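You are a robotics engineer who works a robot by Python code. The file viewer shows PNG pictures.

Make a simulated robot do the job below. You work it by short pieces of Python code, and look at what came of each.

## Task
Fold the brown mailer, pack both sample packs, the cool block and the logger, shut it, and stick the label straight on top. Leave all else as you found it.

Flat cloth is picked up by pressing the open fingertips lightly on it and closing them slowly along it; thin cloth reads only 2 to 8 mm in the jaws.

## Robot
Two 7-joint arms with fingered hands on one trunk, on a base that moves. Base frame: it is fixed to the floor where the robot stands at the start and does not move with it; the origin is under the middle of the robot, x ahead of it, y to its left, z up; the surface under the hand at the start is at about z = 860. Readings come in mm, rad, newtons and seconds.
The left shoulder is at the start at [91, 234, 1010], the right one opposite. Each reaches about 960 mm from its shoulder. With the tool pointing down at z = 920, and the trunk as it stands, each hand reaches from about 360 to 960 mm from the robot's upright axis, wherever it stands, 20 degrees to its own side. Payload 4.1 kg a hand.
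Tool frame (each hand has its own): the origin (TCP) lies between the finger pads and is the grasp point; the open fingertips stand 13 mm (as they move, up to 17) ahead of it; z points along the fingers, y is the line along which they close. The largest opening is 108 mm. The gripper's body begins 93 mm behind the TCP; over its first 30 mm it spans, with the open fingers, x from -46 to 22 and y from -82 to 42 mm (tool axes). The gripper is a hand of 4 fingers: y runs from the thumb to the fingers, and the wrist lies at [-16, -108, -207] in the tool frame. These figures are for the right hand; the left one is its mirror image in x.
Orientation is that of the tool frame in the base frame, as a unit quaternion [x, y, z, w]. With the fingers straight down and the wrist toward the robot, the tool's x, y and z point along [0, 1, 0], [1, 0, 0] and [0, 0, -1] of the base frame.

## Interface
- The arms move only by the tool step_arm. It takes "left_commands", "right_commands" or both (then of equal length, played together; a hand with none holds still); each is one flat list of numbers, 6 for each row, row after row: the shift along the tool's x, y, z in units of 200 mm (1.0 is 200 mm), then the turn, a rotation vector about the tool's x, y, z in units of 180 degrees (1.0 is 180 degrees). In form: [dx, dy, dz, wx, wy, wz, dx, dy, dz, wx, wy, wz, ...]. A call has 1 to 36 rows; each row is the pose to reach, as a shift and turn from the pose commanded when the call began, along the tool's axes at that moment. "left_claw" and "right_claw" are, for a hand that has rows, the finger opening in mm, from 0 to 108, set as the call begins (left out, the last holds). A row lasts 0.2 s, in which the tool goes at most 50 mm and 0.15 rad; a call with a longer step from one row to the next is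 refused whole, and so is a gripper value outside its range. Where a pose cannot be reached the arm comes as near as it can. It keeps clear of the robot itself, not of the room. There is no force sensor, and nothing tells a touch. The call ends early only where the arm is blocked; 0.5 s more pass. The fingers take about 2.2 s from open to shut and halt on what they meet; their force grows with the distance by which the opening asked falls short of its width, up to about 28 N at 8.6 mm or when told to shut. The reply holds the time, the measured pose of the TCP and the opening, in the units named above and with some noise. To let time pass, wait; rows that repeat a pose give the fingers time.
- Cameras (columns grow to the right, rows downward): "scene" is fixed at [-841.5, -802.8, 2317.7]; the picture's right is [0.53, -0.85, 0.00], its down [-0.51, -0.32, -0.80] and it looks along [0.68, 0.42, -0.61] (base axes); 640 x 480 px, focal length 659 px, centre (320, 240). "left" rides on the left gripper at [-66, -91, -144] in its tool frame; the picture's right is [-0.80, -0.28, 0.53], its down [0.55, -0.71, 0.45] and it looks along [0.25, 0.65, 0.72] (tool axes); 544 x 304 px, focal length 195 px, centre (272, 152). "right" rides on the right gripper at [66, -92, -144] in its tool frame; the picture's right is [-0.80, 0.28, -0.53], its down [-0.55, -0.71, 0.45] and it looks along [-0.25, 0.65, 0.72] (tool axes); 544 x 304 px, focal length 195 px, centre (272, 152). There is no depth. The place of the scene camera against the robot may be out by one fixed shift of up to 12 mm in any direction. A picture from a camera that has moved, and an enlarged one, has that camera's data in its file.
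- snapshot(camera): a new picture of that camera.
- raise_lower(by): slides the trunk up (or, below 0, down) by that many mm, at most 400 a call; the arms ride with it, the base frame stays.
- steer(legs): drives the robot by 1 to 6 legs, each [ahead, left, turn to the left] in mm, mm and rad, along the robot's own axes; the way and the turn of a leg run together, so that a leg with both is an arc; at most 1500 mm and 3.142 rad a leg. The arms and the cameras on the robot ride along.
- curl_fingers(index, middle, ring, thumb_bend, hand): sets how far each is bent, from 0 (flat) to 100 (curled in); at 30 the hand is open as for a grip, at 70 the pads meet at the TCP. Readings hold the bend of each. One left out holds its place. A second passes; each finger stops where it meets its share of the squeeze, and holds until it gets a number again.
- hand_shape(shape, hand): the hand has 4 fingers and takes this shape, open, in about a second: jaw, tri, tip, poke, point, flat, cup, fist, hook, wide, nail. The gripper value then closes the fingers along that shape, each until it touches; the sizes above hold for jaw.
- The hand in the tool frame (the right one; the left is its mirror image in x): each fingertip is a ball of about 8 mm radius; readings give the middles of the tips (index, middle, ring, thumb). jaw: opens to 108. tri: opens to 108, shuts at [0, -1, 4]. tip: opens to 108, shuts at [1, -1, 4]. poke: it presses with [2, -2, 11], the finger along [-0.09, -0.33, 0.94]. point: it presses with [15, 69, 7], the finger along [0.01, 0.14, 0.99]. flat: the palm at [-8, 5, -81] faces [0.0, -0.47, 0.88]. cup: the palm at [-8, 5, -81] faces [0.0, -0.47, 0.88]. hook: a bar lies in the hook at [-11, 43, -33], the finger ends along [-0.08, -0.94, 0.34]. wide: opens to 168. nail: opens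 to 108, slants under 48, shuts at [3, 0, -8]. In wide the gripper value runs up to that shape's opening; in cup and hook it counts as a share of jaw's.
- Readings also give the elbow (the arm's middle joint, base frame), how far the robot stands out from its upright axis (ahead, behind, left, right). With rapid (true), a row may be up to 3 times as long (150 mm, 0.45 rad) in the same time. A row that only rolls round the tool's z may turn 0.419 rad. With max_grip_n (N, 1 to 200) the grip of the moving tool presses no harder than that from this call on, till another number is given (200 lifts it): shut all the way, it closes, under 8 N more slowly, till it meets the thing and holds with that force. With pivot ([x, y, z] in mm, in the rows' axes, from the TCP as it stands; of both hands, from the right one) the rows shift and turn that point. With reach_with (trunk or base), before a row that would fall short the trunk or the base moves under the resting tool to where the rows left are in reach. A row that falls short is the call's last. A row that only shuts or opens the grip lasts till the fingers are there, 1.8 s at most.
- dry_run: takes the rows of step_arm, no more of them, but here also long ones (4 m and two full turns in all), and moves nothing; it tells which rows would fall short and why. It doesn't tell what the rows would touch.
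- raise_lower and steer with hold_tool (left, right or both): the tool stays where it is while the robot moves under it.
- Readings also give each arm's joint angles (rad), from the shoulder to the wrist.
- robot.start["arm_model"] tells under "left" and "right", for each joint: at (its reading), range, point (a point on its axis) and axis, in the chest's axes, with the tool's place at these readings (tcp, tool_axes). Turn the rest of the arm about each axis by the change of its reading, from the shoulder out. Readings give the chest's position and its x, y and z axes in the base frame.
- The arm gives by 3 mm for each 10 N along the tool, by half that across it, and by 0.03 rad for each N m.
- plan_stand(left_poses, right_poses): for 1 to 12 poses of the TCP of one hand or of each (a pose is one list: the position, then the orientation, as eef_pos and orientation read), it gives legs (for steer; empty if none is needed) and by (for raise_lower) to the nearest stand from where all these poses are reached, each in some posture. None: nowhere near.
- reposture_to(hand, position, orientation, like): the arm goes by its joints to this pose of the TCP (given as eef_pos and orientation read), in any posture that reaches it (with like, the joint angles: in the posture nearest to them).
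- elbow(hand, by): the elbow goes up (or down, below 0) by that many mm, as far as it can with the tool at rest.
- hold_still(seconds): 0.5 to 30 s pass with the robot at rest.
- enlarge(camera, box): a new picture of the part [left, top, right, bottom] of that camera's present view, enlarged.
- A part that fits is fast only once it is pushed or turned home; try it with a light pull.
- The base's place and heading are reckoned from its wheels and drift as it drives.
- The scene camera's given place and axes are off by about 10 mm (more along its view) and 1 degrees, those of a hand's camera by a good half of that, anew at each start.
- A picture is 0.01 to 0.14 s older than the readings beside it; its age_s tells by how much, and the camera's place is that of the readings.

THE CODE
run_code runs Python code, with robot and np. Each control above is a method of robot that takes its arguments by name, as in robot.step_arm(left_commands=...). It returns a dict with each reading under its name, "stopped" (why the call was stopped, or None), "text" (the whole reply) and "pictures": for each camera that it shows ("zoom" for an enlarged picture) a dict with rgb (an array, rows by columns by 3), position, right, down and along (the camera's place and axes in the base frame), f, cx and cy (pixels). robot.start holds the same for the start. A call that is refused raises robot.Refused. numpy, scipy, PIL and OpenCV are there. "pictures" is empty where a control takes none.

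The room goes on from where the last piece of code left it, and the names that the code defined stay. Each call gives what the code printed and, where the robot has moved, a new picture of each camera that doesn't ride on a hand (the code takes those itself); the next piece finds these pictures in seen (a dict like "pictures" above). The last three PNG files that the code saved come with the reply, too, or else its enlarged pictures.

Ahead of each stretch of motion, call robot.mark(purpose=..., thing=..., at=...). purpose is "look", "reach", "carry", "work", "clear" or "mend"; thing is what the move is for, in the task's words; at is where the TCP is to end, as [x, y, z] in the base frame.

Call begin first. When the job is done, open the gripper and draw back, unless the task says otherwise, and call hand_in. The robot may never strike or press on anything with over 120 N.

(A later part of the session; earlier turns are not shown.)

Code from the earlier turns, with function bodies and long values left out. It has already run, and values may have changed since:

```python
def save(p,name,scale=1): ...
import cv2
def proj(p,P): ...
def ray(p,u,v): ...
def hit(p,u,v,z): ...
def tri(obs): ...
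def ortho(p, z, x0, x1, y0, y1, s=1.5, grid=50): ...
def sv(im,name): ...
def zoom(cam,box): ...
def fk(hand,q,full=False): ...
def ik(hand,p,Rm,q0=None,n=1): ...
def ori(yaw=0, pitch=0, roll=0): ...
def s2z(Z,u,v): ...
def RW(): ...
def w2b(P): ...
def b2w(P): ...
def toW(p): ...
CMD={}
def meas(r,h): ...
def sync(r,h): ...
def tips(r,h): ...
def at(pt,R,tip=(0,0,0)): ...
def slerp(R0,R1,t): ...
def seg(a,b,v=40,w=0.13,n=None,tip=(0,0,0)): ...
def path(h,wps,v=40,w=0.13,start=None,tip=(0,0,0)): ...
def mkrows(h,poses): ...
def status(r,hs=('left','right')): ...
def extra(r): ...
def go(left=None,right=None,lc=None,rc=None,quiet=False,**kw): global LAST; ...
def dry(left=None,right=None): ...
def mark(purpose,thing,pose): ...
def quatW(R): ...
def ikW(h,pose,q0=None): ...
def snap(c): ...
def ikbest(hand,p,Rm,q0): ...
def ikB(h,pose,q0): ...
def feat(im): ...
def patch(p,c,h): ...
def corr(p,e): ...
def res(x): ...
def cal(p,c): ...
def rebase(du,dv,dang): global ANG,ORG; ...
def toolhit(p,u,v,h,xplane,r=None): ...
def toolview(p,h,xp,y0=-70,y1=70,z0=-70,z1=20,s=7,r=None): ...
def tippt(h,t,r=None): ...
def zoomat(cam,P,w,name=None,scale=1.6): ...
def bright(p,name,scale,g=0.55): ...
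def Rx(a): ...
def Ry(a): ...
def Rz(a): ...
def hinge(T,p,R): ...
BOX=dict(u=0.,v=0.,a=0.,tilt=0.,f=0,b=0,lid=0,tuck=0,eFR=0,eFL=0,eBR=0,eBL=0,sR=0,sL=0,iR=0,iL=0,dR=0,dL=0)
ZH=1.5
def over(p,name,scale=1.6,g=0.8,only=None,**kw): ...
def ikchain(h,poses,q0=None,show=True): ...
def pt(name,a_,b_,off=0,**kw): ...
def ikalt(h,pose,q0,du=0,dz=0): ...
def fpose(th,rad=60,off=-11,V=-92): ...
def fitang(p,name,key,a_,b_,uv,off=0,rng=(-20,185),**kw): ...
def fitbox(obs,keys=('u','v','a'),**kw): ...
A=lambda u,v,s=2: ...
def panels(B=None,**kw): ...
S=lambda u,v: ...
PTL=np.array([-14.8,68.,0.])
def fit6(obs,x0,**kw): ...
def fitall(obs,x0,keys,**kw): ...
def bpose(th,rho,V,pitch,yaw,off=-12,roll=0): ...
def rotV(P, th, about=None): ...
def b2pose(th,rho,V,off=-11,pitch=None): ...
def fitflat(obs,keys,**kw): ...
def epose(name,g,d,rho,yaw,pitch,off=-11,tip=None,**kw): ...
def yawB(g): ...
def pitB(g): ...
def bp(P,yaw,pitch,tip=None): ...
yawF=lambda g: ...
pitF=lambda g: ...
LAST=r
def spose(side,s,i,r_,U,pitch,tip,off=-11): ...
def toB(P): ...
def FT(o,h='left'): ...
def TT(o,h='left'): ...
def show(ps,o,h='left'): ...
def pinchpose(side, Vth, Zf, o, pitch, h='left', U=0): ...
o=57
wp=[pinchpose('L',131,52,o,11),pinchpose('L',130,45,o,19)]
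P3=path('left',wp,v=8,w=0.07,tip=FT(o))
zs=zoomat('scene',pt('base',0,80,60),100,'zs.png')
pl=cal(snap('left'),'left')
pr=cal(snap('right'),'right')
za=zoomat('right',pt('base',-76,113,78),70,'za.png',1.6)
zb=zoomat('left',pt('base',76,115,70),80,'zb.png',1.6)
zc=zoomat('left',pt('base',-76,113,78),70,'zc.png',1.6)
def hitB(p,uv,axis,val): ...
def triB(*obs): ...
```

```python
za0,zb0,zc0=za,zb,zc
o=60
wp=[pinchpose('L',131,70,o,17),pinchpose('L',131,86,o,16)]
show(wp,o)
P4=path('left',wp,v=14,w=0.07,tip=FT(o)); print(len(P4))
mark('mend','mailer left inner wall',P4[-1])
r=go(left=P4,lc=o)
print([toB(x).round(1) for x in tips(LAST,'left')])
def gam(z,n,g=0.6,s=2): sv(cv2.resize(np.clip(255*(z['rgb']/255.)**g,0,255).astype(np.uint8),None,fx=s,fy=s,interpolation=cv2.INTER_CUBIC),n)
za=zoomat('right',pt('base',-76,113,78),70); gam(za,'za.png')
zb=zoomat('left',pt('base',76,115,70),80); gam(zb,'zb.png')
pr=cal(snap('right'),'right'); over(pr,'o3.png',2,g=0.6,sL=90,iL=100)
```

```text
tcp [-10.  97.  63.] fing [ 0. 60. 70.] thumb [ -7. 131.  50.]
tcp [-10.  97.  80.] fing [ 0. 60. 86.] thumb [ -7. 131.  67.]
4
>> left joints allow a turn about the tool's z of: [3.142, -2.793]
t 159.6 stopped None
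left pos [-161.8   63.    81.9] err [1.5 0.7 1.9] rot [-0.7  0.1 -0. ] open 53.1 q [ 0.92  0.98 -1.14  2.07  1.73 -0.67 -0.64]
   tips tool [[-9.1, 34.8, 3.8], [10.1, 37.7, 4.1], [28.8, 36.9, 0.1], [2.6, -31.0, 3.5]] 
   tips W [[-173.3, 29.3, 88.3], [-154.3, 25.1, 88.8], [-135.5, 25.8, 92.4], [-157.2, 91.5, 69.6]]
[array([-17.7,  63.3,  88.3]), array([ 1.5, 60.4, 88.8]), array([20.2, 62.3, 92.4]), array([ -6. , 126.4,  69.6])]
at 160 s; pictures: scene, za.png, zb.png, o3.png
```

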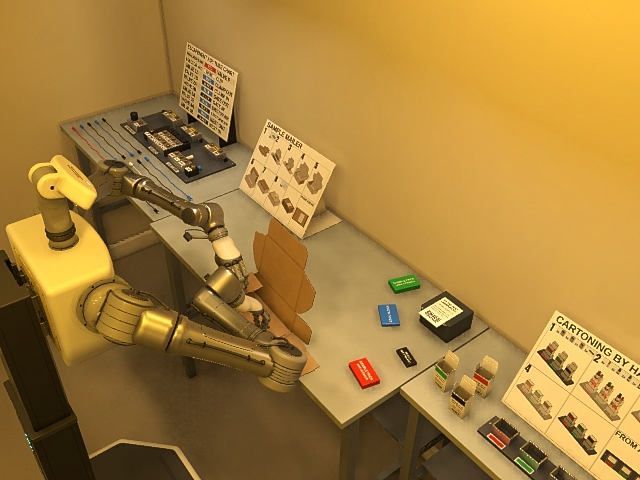

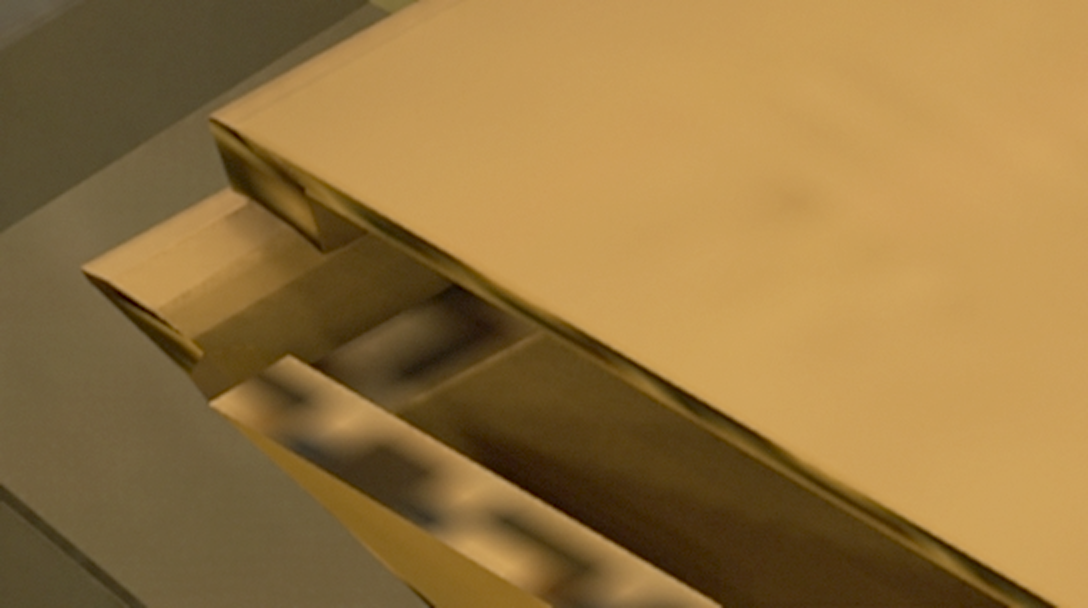

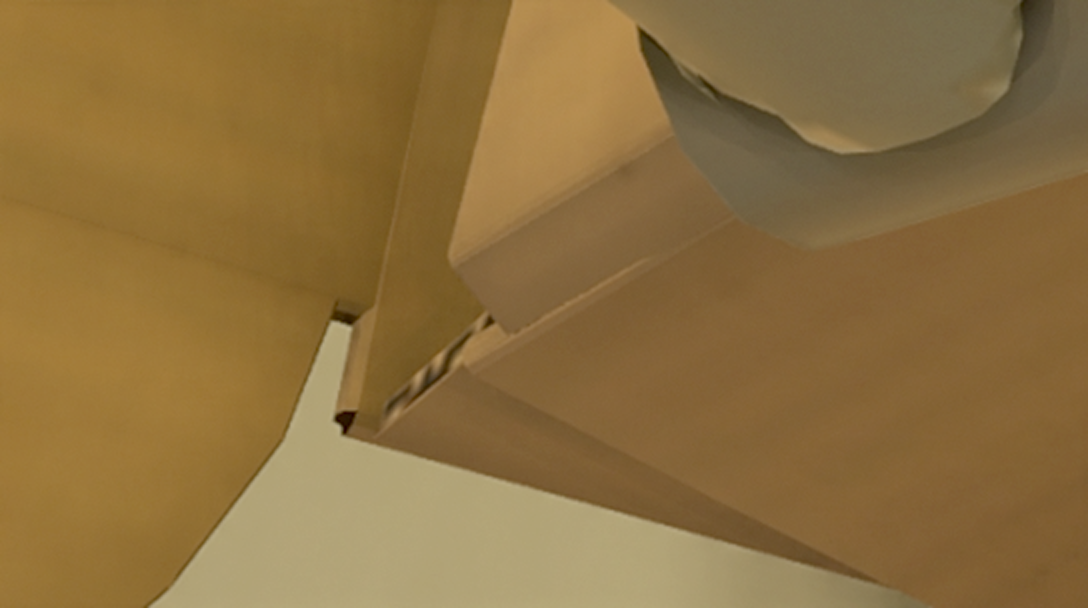

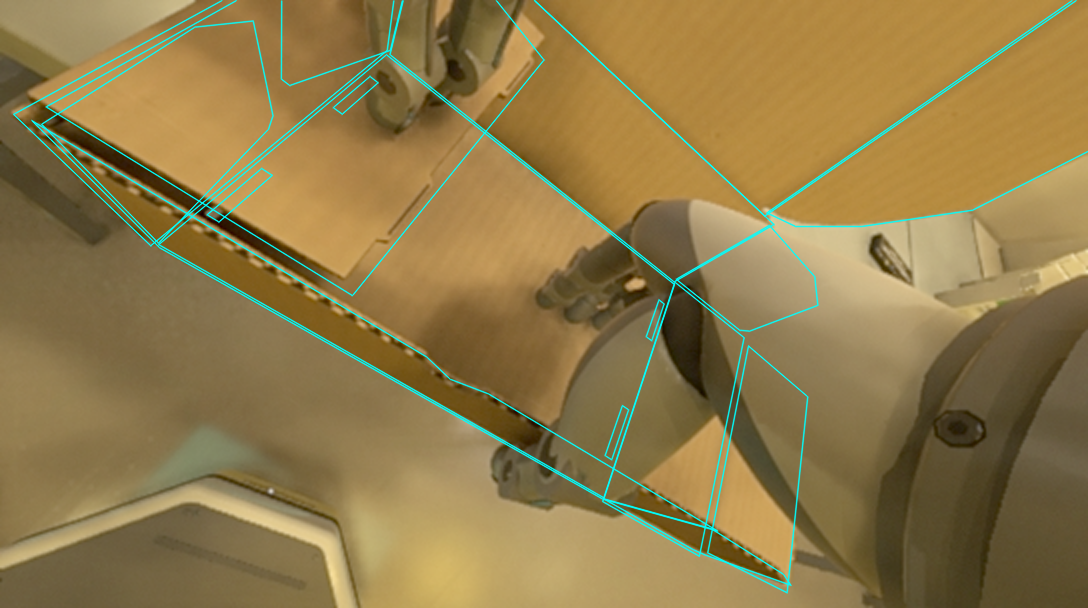

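```python
def fpose(side,Vf,Zf,o,pitch,h='left',U=0):
    sg=1 if side=='L' else -1
    return at(pt('base',U,sg*Vf,Zf-ZH),ori(BOX['a']-sg*90,pitch),FT(o,h))
o=66
wp=[fpose('L',60,79,o,17),fpose('L',60,68,o,18),fpose('L',62,57,o,20),fpose('L',66,47,o,22)]
show(wp,o)
P5=path('left',wp,v=7,w=0.07,tip=FT(o)); print(len(P5))
mark('work','mailer left inner wall',P5[-1])
r=go(left=P5,lc=o)
print([toB(x).round(1) for x in tips(LAST,'left')])
za=zoomat('right',pt('base',-76,113,78),70); gam(za,'za.png')
zb=zoomat('left',pt('base',76,115,70),80); gam(zb,'zb.png')
pr=cal(snap('right'),'right'); over(pr,'o3.png',2,g=0.6,sL=90,iL=135)
```

```text
tcp [-10. 100.  71.] fing [ 0. 60. 79.] thumb [ -7. 137.  57.]
tcp [-10. 100.  60.] fing [ 0. 60. 68.] thumb [ -7. 136.  45.]
tcp [-10. 102.  47.] fing [ 0. 62. 57.] thumb [ -7. 138.  31.]
tcp [-10. 105.  36.] fing [-0. 66. 47.] thumb [ -7. 141.  19.]
8
>> left joints allow a turn about the tool's z of: [2.967, -0.175]
t 161.7 stopped None
left pos [-161.5   69.3   48.5] err [ 1.2 -1.3 12.5] rot [-2.3 -0.5 -0.2] open 72.4 q [ 0.78  0.94 -1.05  1.96  1.93 -0.66 -0.96]
   tips tool [[-8.0, 45.5, 4.2], [9.0, 46.3, 3.5], [27.1, 43.5, 0.3], [3.3, -41.7, 3.4]] 
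   tips W [[-172.8, 26.8, 63.3], [-155.8, 25.2, 64.5], [-137.5, 27.7, 66.4], [-155.3, 105.6, 28.3]]
[array([-17. ,  60.8,  63.3]), array([ 0. , 60.3, 64.5]), array([18.1, 64.1, 66.4]), array([ -5.1, 140.6,  28.3])]
at 162 s; pictures: scene, za.png, zb.png, o3.png
```

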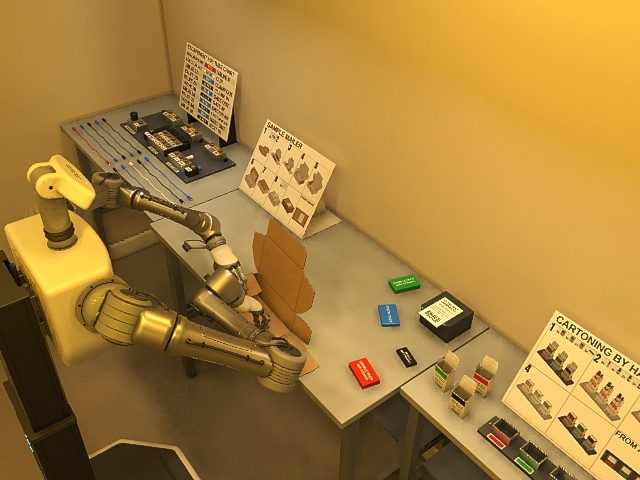

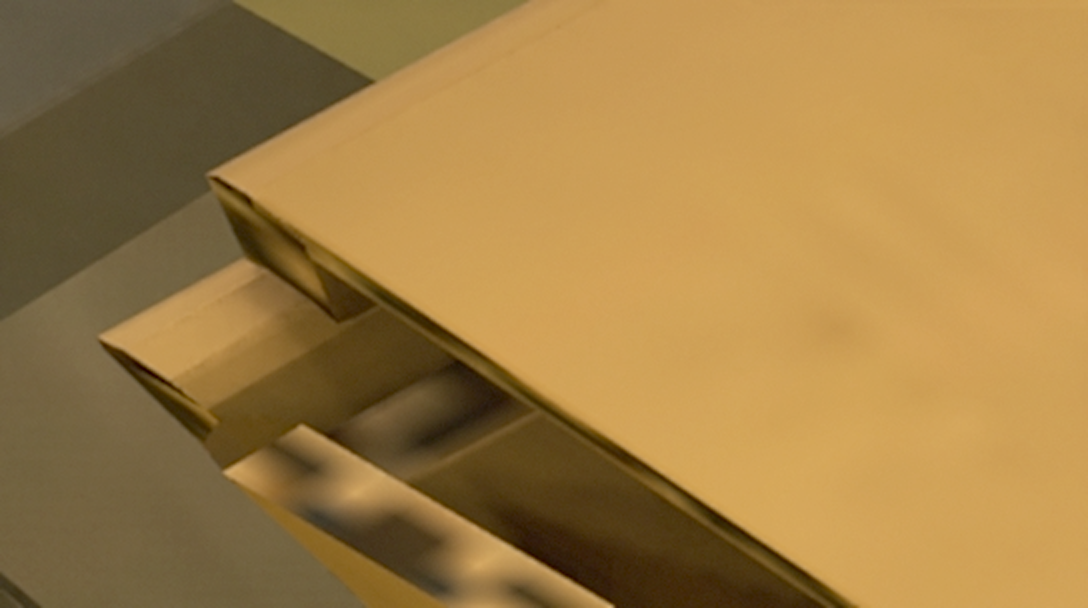

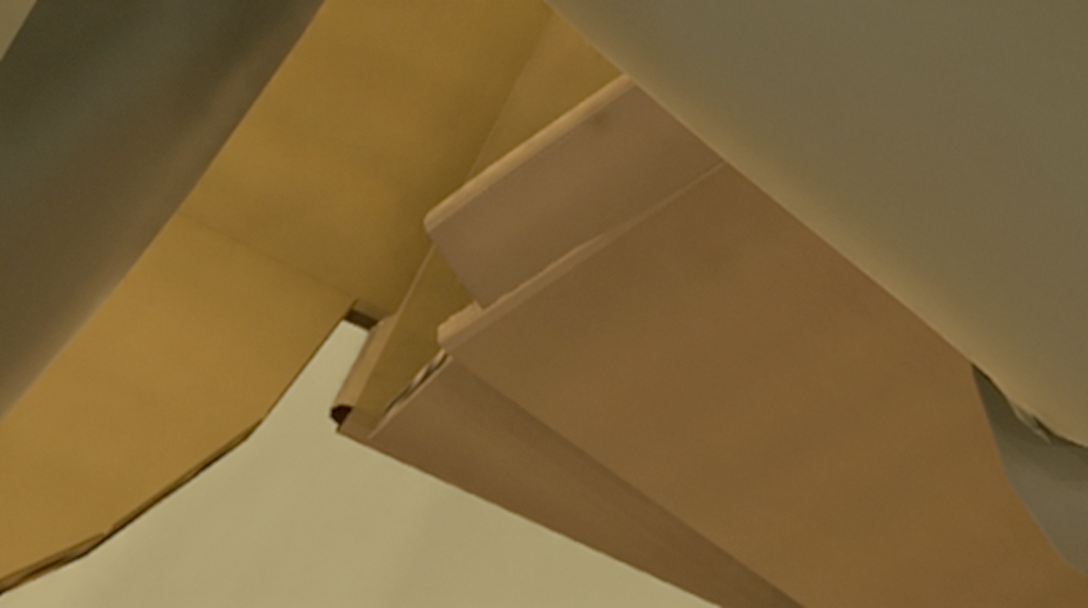

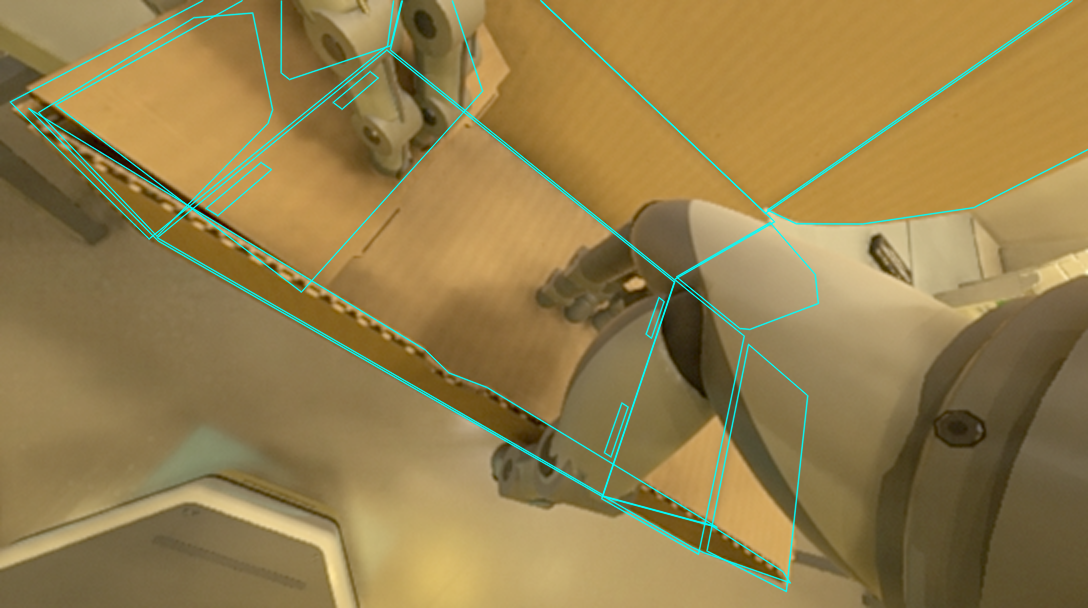

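```python
S0=snap('scene')
zs=zoomat('scene',pt('base',40,-120,60),120,'zs.png')
over(zs,'o1.png',1.6,sL=90,iL=118,b=79.5,eBR=-8,eFR=-5)
pl=cal(snap('left'),'left')
print(toB(CMD['right'][0]),toB(meas(LAST,'right')[0]),[toB(x).round(1) for x in tips(LAST,'right')])
```

```text
[-54.21482377 -44.          18.63292834] [-51.76365713 -41.78754453  28.1       ] [array([  2.9, -34. ,  10.5]), array([  3.4, -51.7,  11.5]), array([  7.6, -68.6,  13.3]), array([-87.8, -45. ,  33.9])]
at 162 s; pictures: zs.png, o1.png
```

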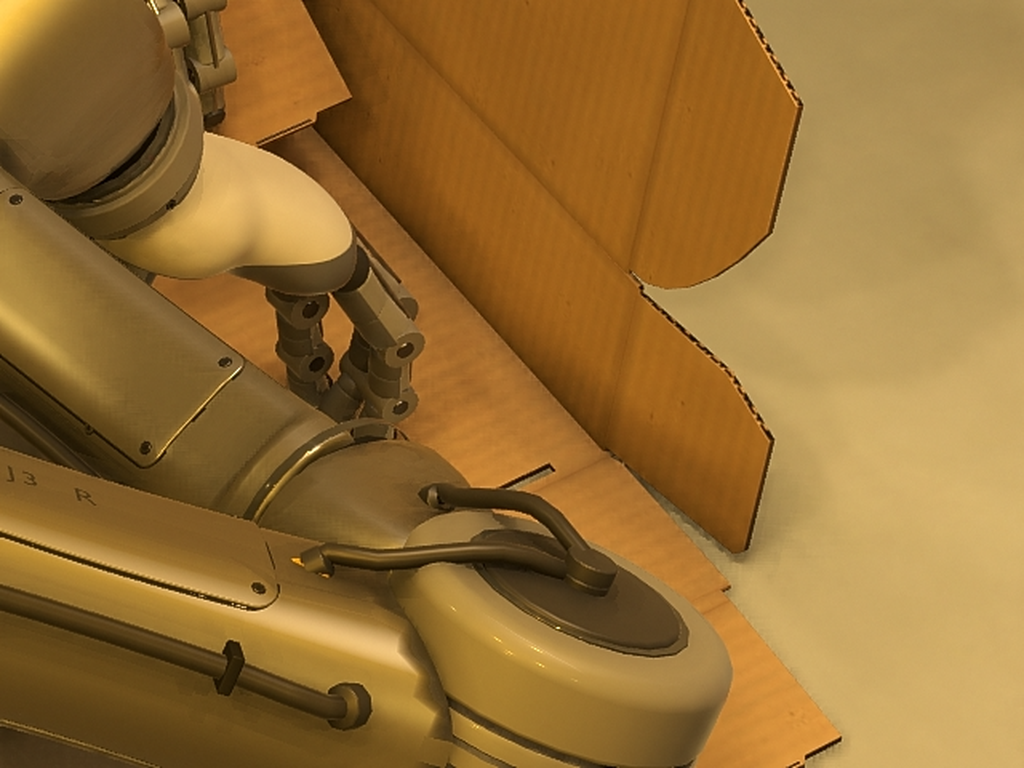

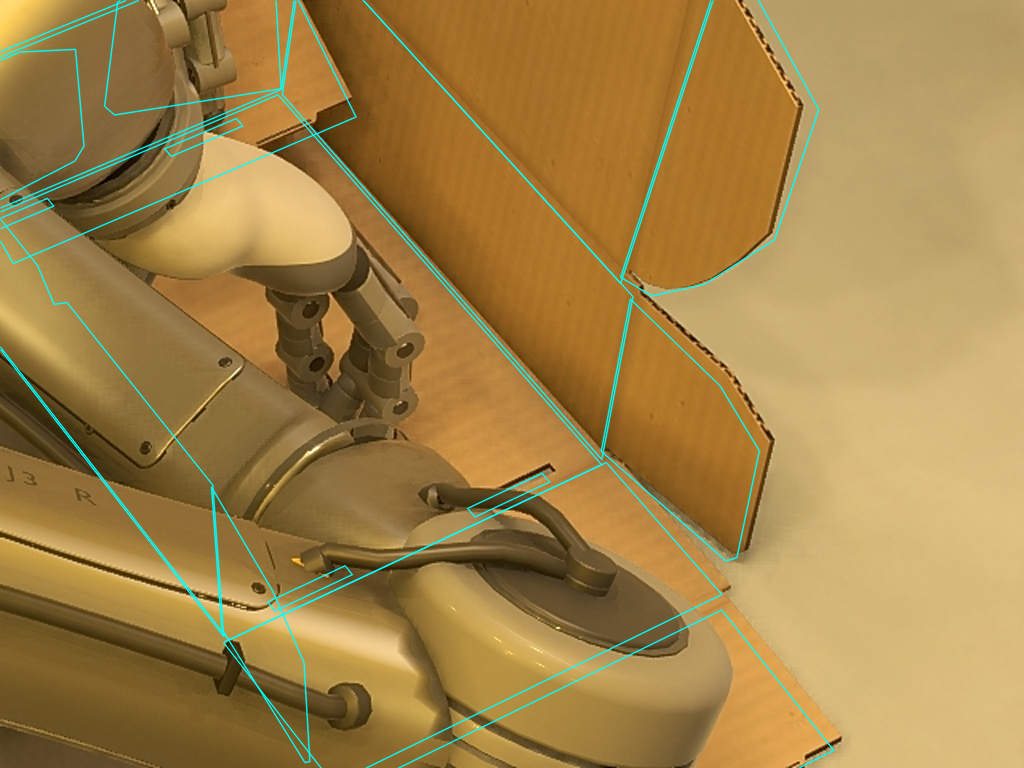

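```python
obs=[(zs,'base',76,-116.5,S(608,452)),(zs,'sR',78,-192,S(727,587)),(zs,'iR',71,-272,S(840,738)),(zs,'base',56,-111,S(551,467)),
     (zs,'eBR',133,-186.5,S(770,440)),(zs,'eBR',81,-185,S(742,552)),(zs,'b',151,-115,S(640,290))]
d=fitbox(obs,keys=('b','eBR'))
d=fitbox(obs,keys=('u','v','b','eBR'))
```

```text
{'b': np.float64(76.9), 'eBR': np.float64(-13.2)} res [4.1 2.4 3.7 3.3 2.4 1.8 2. ]
{'u': np.float64(-156.2), 'v': np.float64(-33.5), 'b': np.float64(78.3), 'eBR': np.float64(-10.4)} res [0.8 1.2 0.3 0.2 0.5 0.2 0.5]
at 162 s; pictures: none, as the robot has not moved
```

```python
BOX.update(sL=90,iL=118,b=79,eBR=-11,eFR=-5,f=89,dR=4)
def earpinch(d,rho,back=0,el=40,**kw):
    T=panels(**kw)['eBR'][0]; Rp=T[:3,:3]
    y=-Rp[:,2]; z=np.cos(np.radians(el))*Rp[:,1]-np.sin(np.radians(el))*Rp[:,0]; x=np.cross(y,z)
    R=np.stack([x,y,z],1); P=pt('eBR',76+rho,-(114+d),0,**kw)
    return (P-back*z,R)
def BP(P,yaw=0,pitch=0,roll=0): return (pt('base',P[0],P[1],P[2]-ZH),ori(BOX['a']+yaw,pitch,roll))
c=CMD['right']; m=meas(LAST,'right')
G=earpinch(36,46); G0=earpinch(36,46,62)
wpR=[(c[0]+[0,0,14],c[1],14),(c[0]+[-4,0,40],c[1],26),BP((-54,-60,105),0,-13,8)+(45,),BP((-30,-135,118),-2,-10,25)+(45,),BP((35,-198,104),-5,-10,42)+(45,),G0+(35,)]
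PR=path('right',wpR); print(len(PR))
print(toB(G[0]),toB(G0[0]))
qs=ikchain('right',PR[::2]+[G0,G,earpinch(36,46,b=91)])
d=dry(right=PR+[G])
```

```text
14
[  92.4837244  -149.14776961   46.15685652] [ 108.98392747 -195.76991265   83.54828705]
   [-217.  -75.   33.] e0 margin 0.22 j4 [ 0.84  0.73 -1.31  2.3   0.61 -1.67  1.69]
   [-221.  -75.   59.] e0 margin 0.16 j4 [ 0.93  0.77 -1.34  2.35  0.69 -1.67  1.75]
   [-218.  -91.  105.] e0 margin 0.05 j4 [ 0.8   0.84 -1.12  2.47  0.67 -1.68  1.7 ]
   [-206. -142.  114.] e0 margin 0.04 j4 [ 0.36  0.73 -0.59  2.48  0.6  -1.68  1.34]
   [-179. -190.  113.] e0 margin 0.13 j4 [ 0.17  0.47 -0.17  2.39  0.66 -1.67  1.01]
   [-139. -235.  104.] e0 margin 0.30 j4 [ 0.17  0.27  0.15  2.21  0.76 -1.66  0.77]
   [ -90. -237.   90.] e0 margin 0.39 j6 [ 0.3   0.3   0.21  1.92  0.98 -1.62  0.58]
   [ -65. -238.   84.] e0 margin 0.40 j6 [ 0.38  0.32  0.22  1.75  1.08 -1.61  0.47]
   [ -78. -190.   46.] e0 margin 0.47 j6 [ 0.31  0.23  0.15  1.79  1.   -1.54  0.46]
   [ -88. -190.   49.] e0 margin 0.59 j6 [ 0.23  0.2   0.16  1.89  0.99 -1.42  0.31]
dry: every row is in reach
right fingertips at the last pose, as now bent (base frame): [[386.0, -28.0, 899.0], [382.0, -40.0, 887.0], [380.0, -54.0, 874.0], [294.0, -17.0, 910.0]]
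at 162 s; pictures: scene
```

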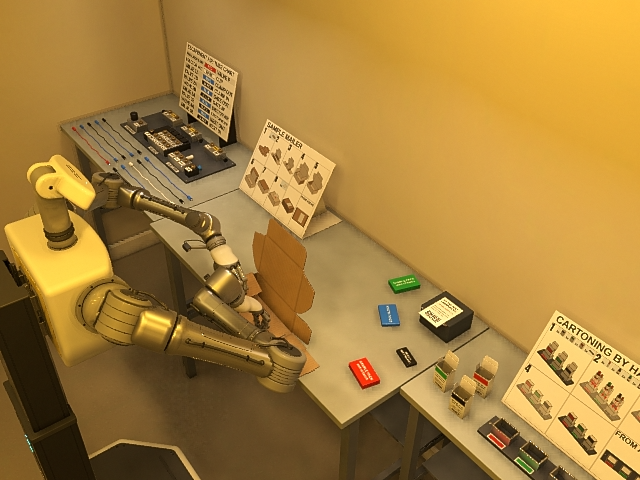

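```python
zc_before=zoomat('left',pt('base',-76,113,78),70)
cl=CMD['left']; vb=Rz(BOX['a'])@np.array([0,1,0.])
PL=[(cl[0]-5*vb,cl[1])]
mark('reach','mailer back wall',G0)
r=go(left=PL,right=[CMD['right']]+PR)
print([toB(x).round(1) for x in tips(LAST,'left')])
zc=zoomat('left',pt('base',-76,113,78),70); gam(zc,'zc.png')
pl=cal(snap('left'),'left'); pr=cal(snap('right'),'right')
over(pl,'o2.png',2,g=0.6); over(pr,'o3.png',2,g=0.6)
```

```text
>> left joints allow a turn about the tool's z of: [4.363, -0.175]
>> right joints allow a turn about the tool's z of: [2.793, -1.92]
t 166.4 stopped None
left pos [-161.7   61.5   47.3] err [ 1.4 -4.2 11.3] rot [-2.3 -0.5 -0.2] open 67.6 q [ 0.79  0.94 -1.06  1.96  1.91 -0.65 -0.94]
   tips tool [[-9.6, 41.2, 3.8], [9.6, 40.9, 3.8], [27.1, 41.1, -0.7], [3.3, -41.7, 3.4]] 
   tips W [[-174.2, 23.2, 60.7], [-155.0, 22.1, 60.8], [-137.5, 22.5, 65.2], [-155.5, 97.8, 27.1]]
right pos [ -67.1 -236.9   85.3] err [-2.2  1.   1.8] rot [ 0.1  0.2 -0.1] open 91.6 q [ 0.63  1.18 -0.85  1.82  1.77 -0.58  0.65]
   tips tool [[8.2, 58.2, 5.2], [-10.3, 60.2, 3.6], [-27.0, 61.1, 0.3], [-4.8, -48.1, 3.2]] 
   tips W [[-11.0, -220.7, 77.4], [-10.0, -233.3, 63.7], [-9.7, -246.2, 52.5], [-115.0, -243.3, 88.8]]
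[array([-18.2,  57.1,  60.7]), array([ 1. , 57.3, 60.8]), array([18.5, 58.9, 65.2]), array([ -4.7, 132.8,  27.1])]
at 166 s; pictures: scene, zc.png, o2.png, o3.png
```

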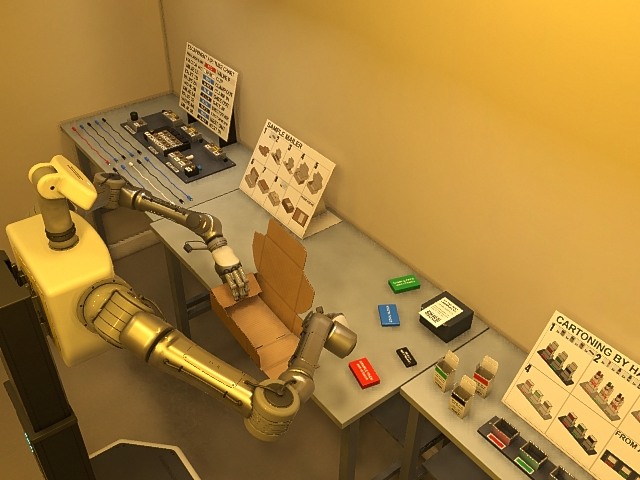

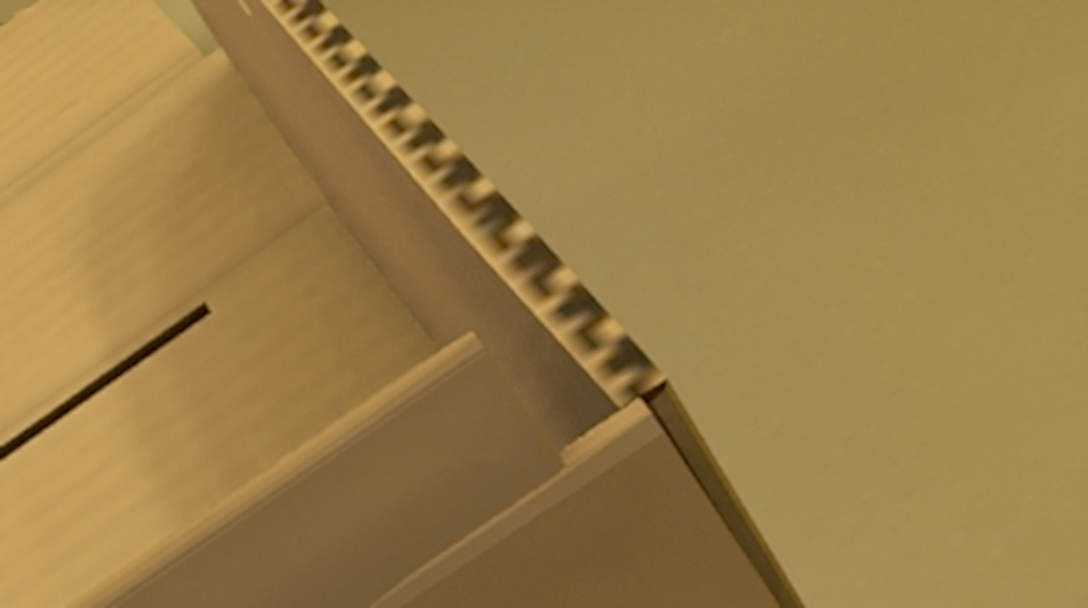

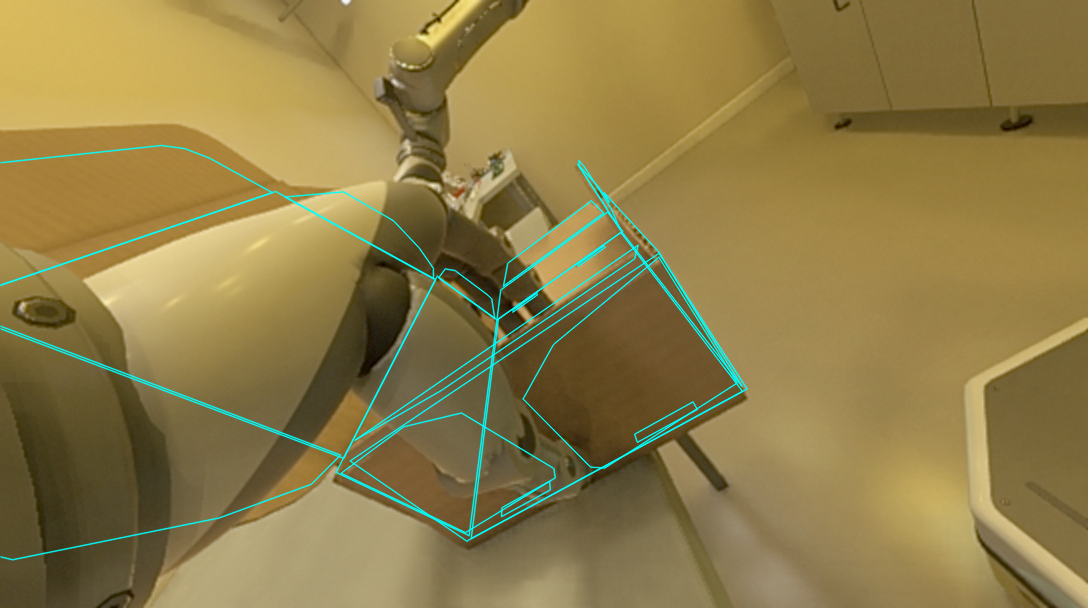

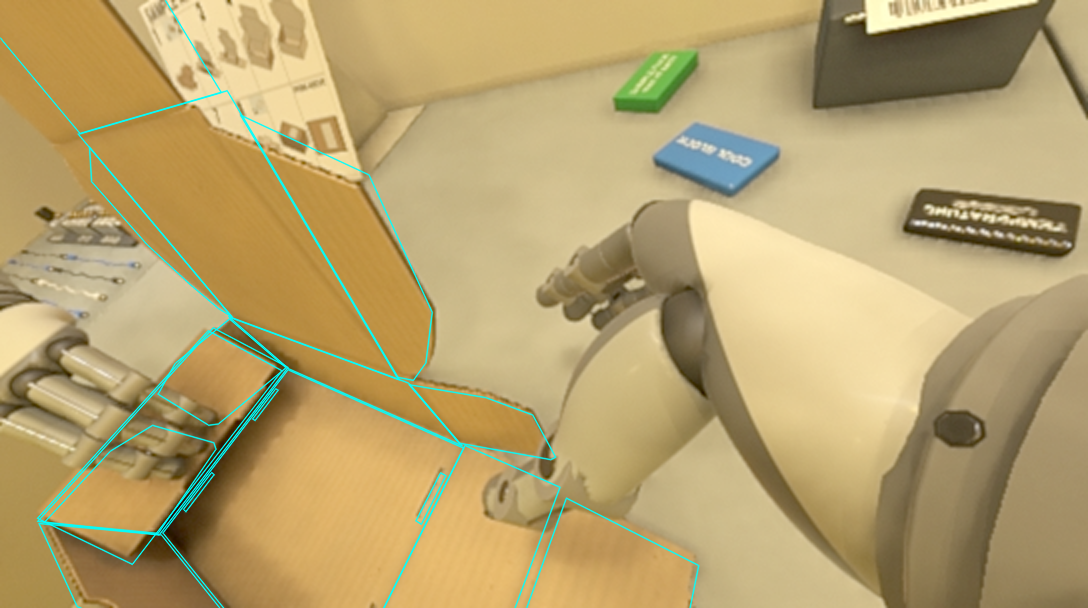

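```python
BOX.update(lid=-3)
ub=Rz(BOX['a'])@np.array([1,0,0.])
G1=(G[0]+1.5*ub+[1.5,-0.5,-1],G[1])
PR=path('right',[G1],v=22)
mark('reach','mailer back wall',G1)
r=go(right=PR+[G1]*6,rc=0,max_grip_n=16)
print([toB(x).round(1) for x in tips(LAST,'right')])
pl=cal(snap('left'),'left'); pr=cal(snap('right'),'right')
zc=zoomat('left',pt('base',-76,113,78),70); gam(zc,'zc.png')
over(pr,'o3.png',2,g=0.8)
```

```text
>> right joints allow a turn about the tool's z of: [2.967, 0.0]
t 168.7 stopped None
right pos [ -74.4 -190.1   45.6] err [0.7 0.7 0.4] rot [ 0.   0.3 -0.3] open 39.4 q [ 0.62  1.1  -0.94  1.85  1.54 -0.49  0.82]
   tips tool [[7.3, 27.5, 3.9], [-9.8, 25.9, 4.0], [-27.6, 27.2, 0.4], [-1.8, -27.7, 2.3]] 
   tips W [[-47.9, -179.3, 43.6], [-50.8, -190.1, 30.6], [-50.1, -203.9, 18.7], [-102.1, -192.8, 48.1]]
[array([ 121.9, -136.1,   43.6]), array([ 119.7, -147.1,   30.6]), array([ 121.4, -160.8,   18.7]), array([  68.8, -153.3,   48.1])]
at 169 s; pictures: scene, zc.png, o3.png
```

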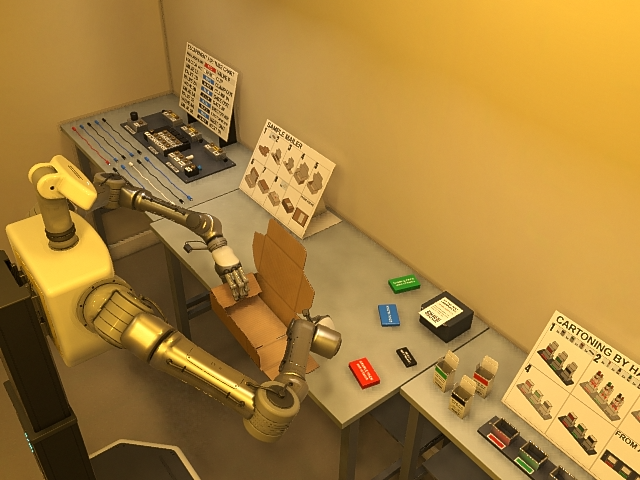

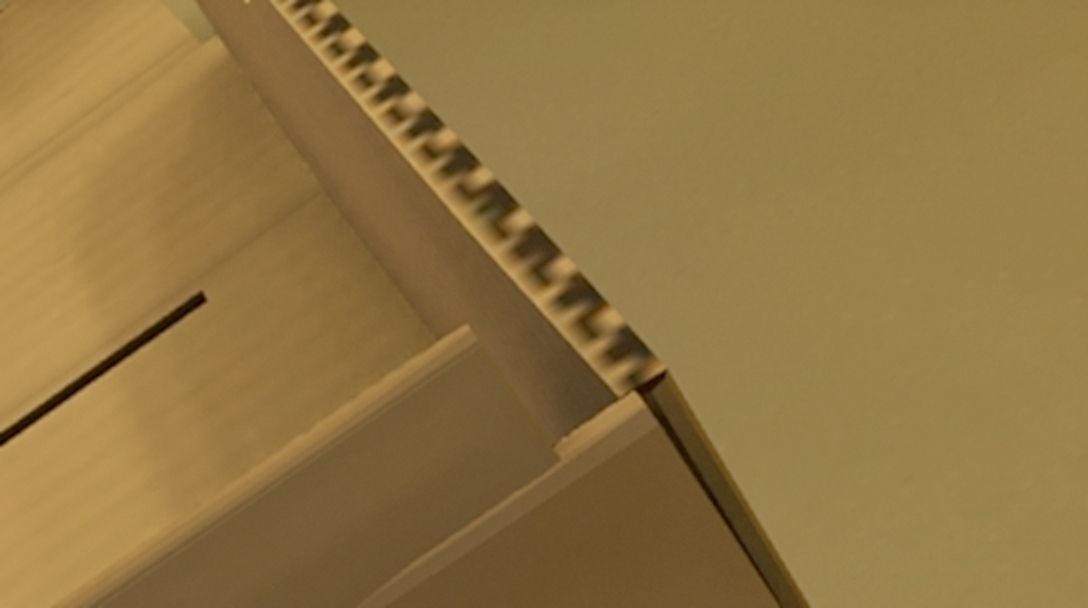

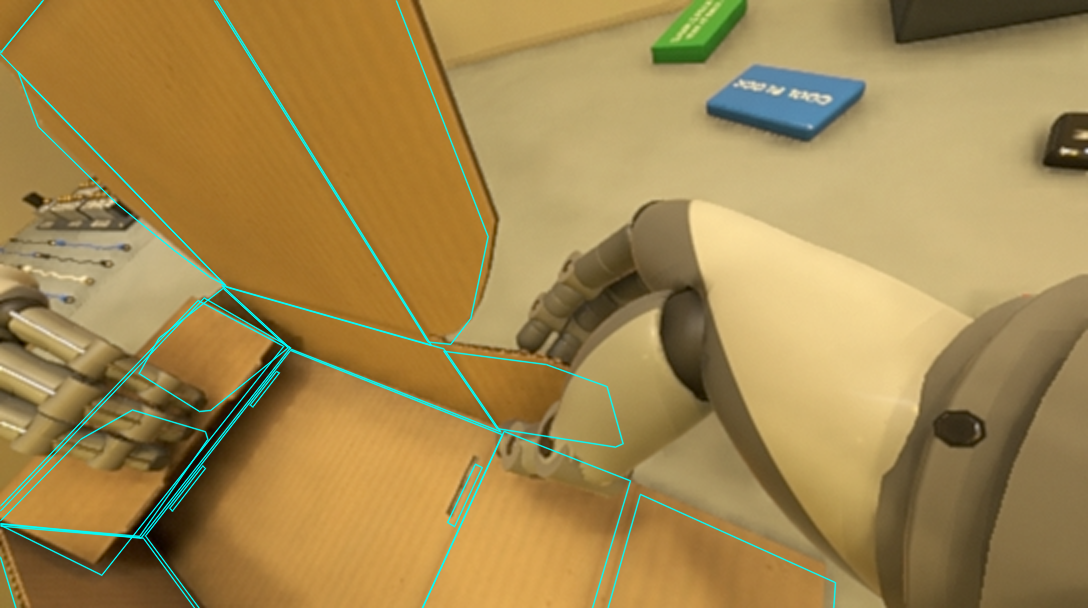

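```python
r=robot.snapshot(camera='right'); print(r['text'][:1500]); pr=cal(r['pictures']['right'],'right'); over(pr,'o3.png',2,g=0.8)
```

```text
taken
at 170 s; pictures: o3.png
```

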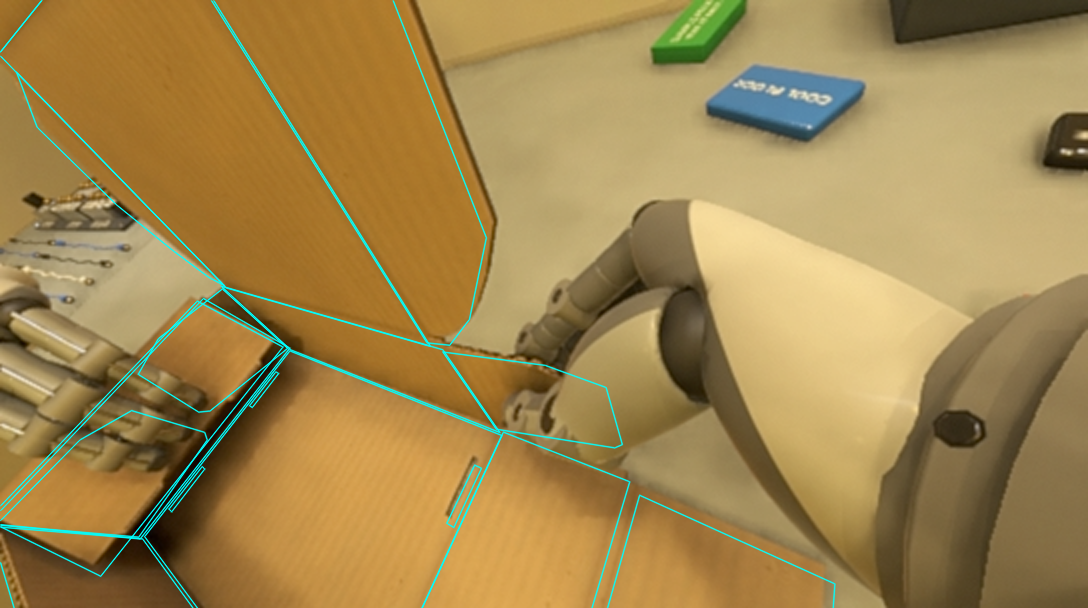

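```python
o=66
offG=G1[0]-G[0]
def gp(b): 
    p=earpinch(36,46,b=b); return (p[0]+offG,p[1])
PL=[fpose('L',58,54,o,22),fpose('L',55,60,o,21)]+[fpose('L',55,60,o,21)]*3+[fpose('L',55.5,54,o,19),fpose('L',56,49,o,17),fpose('L',57.5,44,o,14),fpose('L',60,39,o,12)]
PR=[G1,gp(81),gp(85),gp(89),gp(92)]
d=dry(left=PL,right=PR)
if 'every row' in d['text']:
    mark('work','mailer back wall and left inner wall',PL[-1])
    r=go(left=PL,right=PR)
    print([toB(x).round(1) for x in tips(LAST,'left')])
    zc=zoomat('left',pt('base',-76,113,78),70); gam(zc,'zc.png')
    zb=zoomat('left',pt('base',76,115,70),80); gam(zb,'zb.png')
    pr=cal(snap('right'),'right'); over(pr,'o3.png',2,g=0.8,b=90,iL=137)
```

```text
dry: every row is in reach
left fingertips at the last pose, as now bent (base frame): [[311.0, 212.0, 901.0], [327.0, 204.0, 901.0], [344.0, 198.0, 905.0], [355.0, 280.0, 884.0]]
right fingertips at the last pose, as now bent (base frame): [[329.0, -14.0, 912.0], [326.0, -26.0, 899.0], [327.0, -41.0, 888.0], [310.0, -17.0, 906.0]]
>> left joints allow a turn about the tool's z of: [3.142, -2.269]
>> right joints allow a turn about the tool's z of: [2.618, 0.0]
t 172.5 stopped None
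left pos [-160.6   62.6   46.1] err [ 2.5 -3.3 11.1] rot [-2.1 -0.2  0.2] open 66.0 q [ 0.92  0.94 -1.21  2.03  1.66 -0.64 -0.64]
   tips tool [[-9.7, 43.0, 4.0], [10.0, 41.2, 3.1], [27.1, 41.1, -0.7], [3.6, -40.4, 3.4]] 
   tips W [[-173.1, 20.7, 52.7], [-153.3, 21.4, 53.2], [-136.2, 21.3, 57.0], [-154.4, 100.7, 33.0]]
right pos [ -84.7 -189.3   46.7] err [ 0.7  0.8 -1. ] rot [ 0.1  0.2 -0.4] open 0.1 q [ 0.48  1.11 -0.92  1.94  1.2  -0.3   0.91]
   tips tool [[5.9, 4.8, 4.7], [-9.9, 2.3, 4.3], [-26.8, -1.1, 0.4], [1.2, -11.7, 1.9]] 
   tips W [[-80.8, -181.4, 48.3], [-81.8, -192.1, 36.4], [-83.2, -206.3, 26.0], [-96.6, -188.5, 46.0]]
[array([-16.9,  54.7,  52.7]), array([ 2.8, 56.7, 53.2]), array([19.9, 57.8, 57. ]), array([ -3.8, 135.7,  33. ])]
at 173 s; pictures: scene, zc.png, zb.png, o3.png
```

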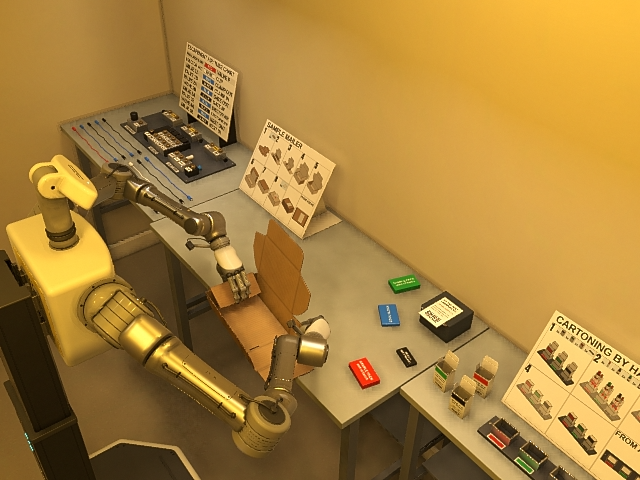

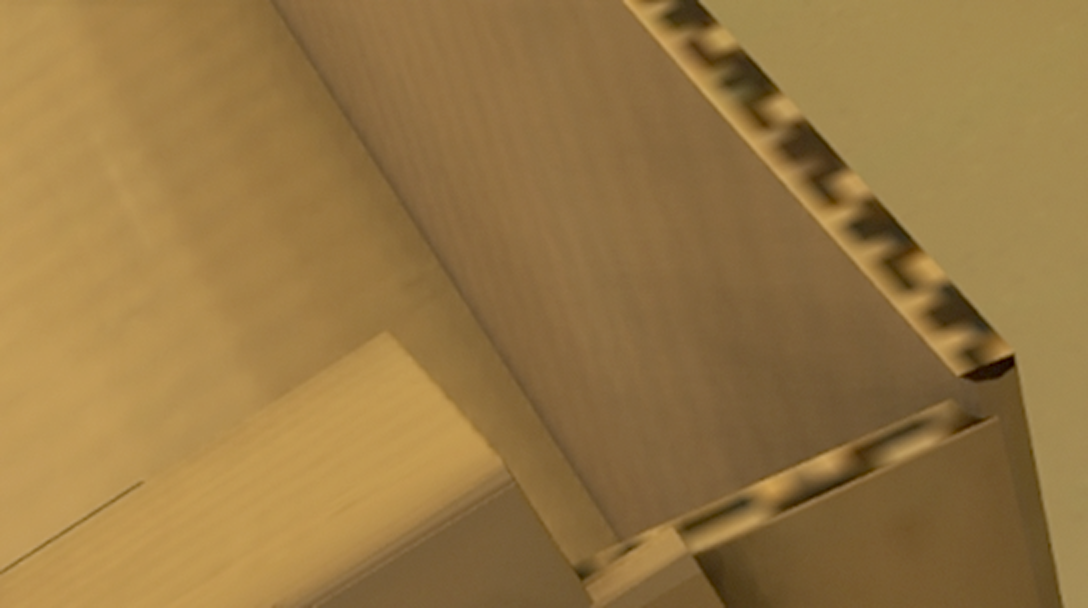

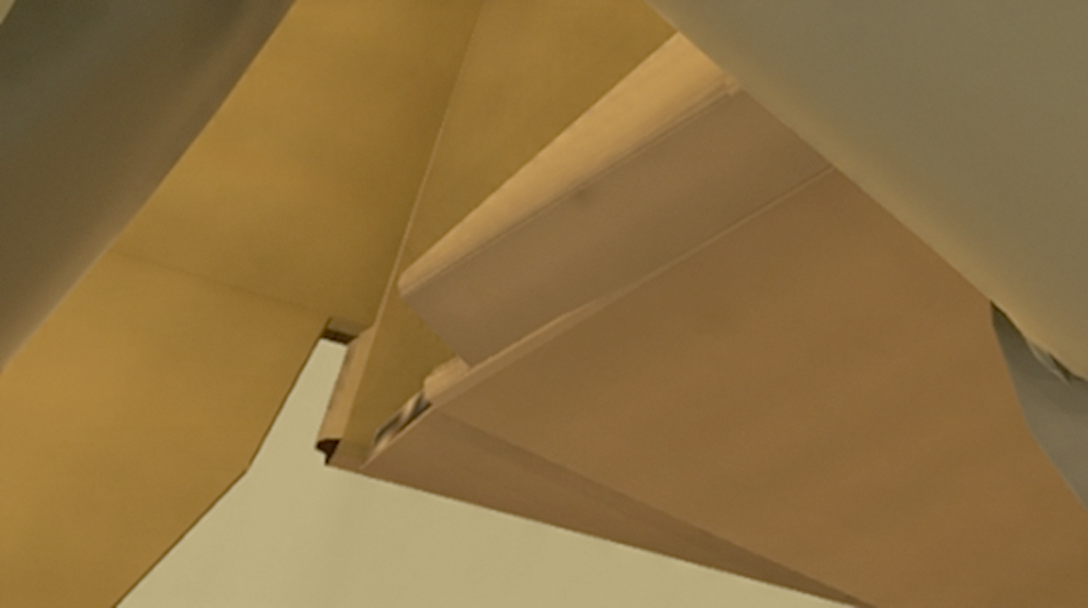

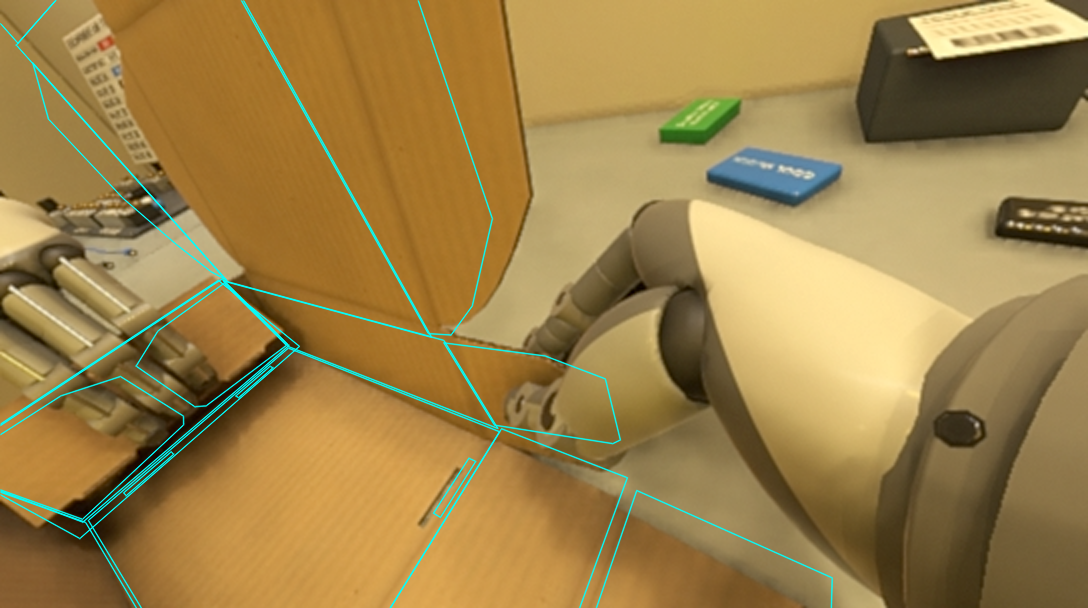

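```python
for n in ['yawB','pitB','yawF','pitF']:
    f=globals()[n]; print(n,[ (g,round(float(f(g)),1)) for g in range(-10,171,20)])
print(PTL)
S0=snap('scene')
zs=zoomat('scene',pt('base',0,-20,50),140,'zs.png')
over(zs,'o1.png',1.6,b=81,f=80,iL=125)
pl=cal(snap('left'),'left'); over(pl,'o2.png',2,g=0.6,b=81,f=80,iL=125)
```

```text
yawB [(-10, -98.0), (10, -94.8), (30, -91.6), (50, -85.3), (70, -76.0), (90, -66.7), (110, -56.7), (130, -46.0), (150, -35.3), (170, -30.0)]
pitB [(-10, 30.0), (10, 29.4), (30, 28.9), (50, 28.3), (70, 26.2), (90, 22.6), (110, 19.0), (130, 15.4), (150, 11.8), (170, 10.0)]
yawF [(-10, -90.0), (10, -90.0), (30, -90.0), (50, -90.0), (70, -90.0), (90, -85.4), (110, -76.3), (130, -74.0), (150, -80.6), (170, -85.0)]
pitF [(-10, 26.0), (10, 26.0), (30, 26.0), (50, 26.0), (70, 23.4), (90, 18.3), (110, 13.1), (130, 8.0), (150, 8.0), (170, 8.0)]
[-14.8  68.    0. ]
at 173 s; pictures: zs.png, o1.png, o2.png
```

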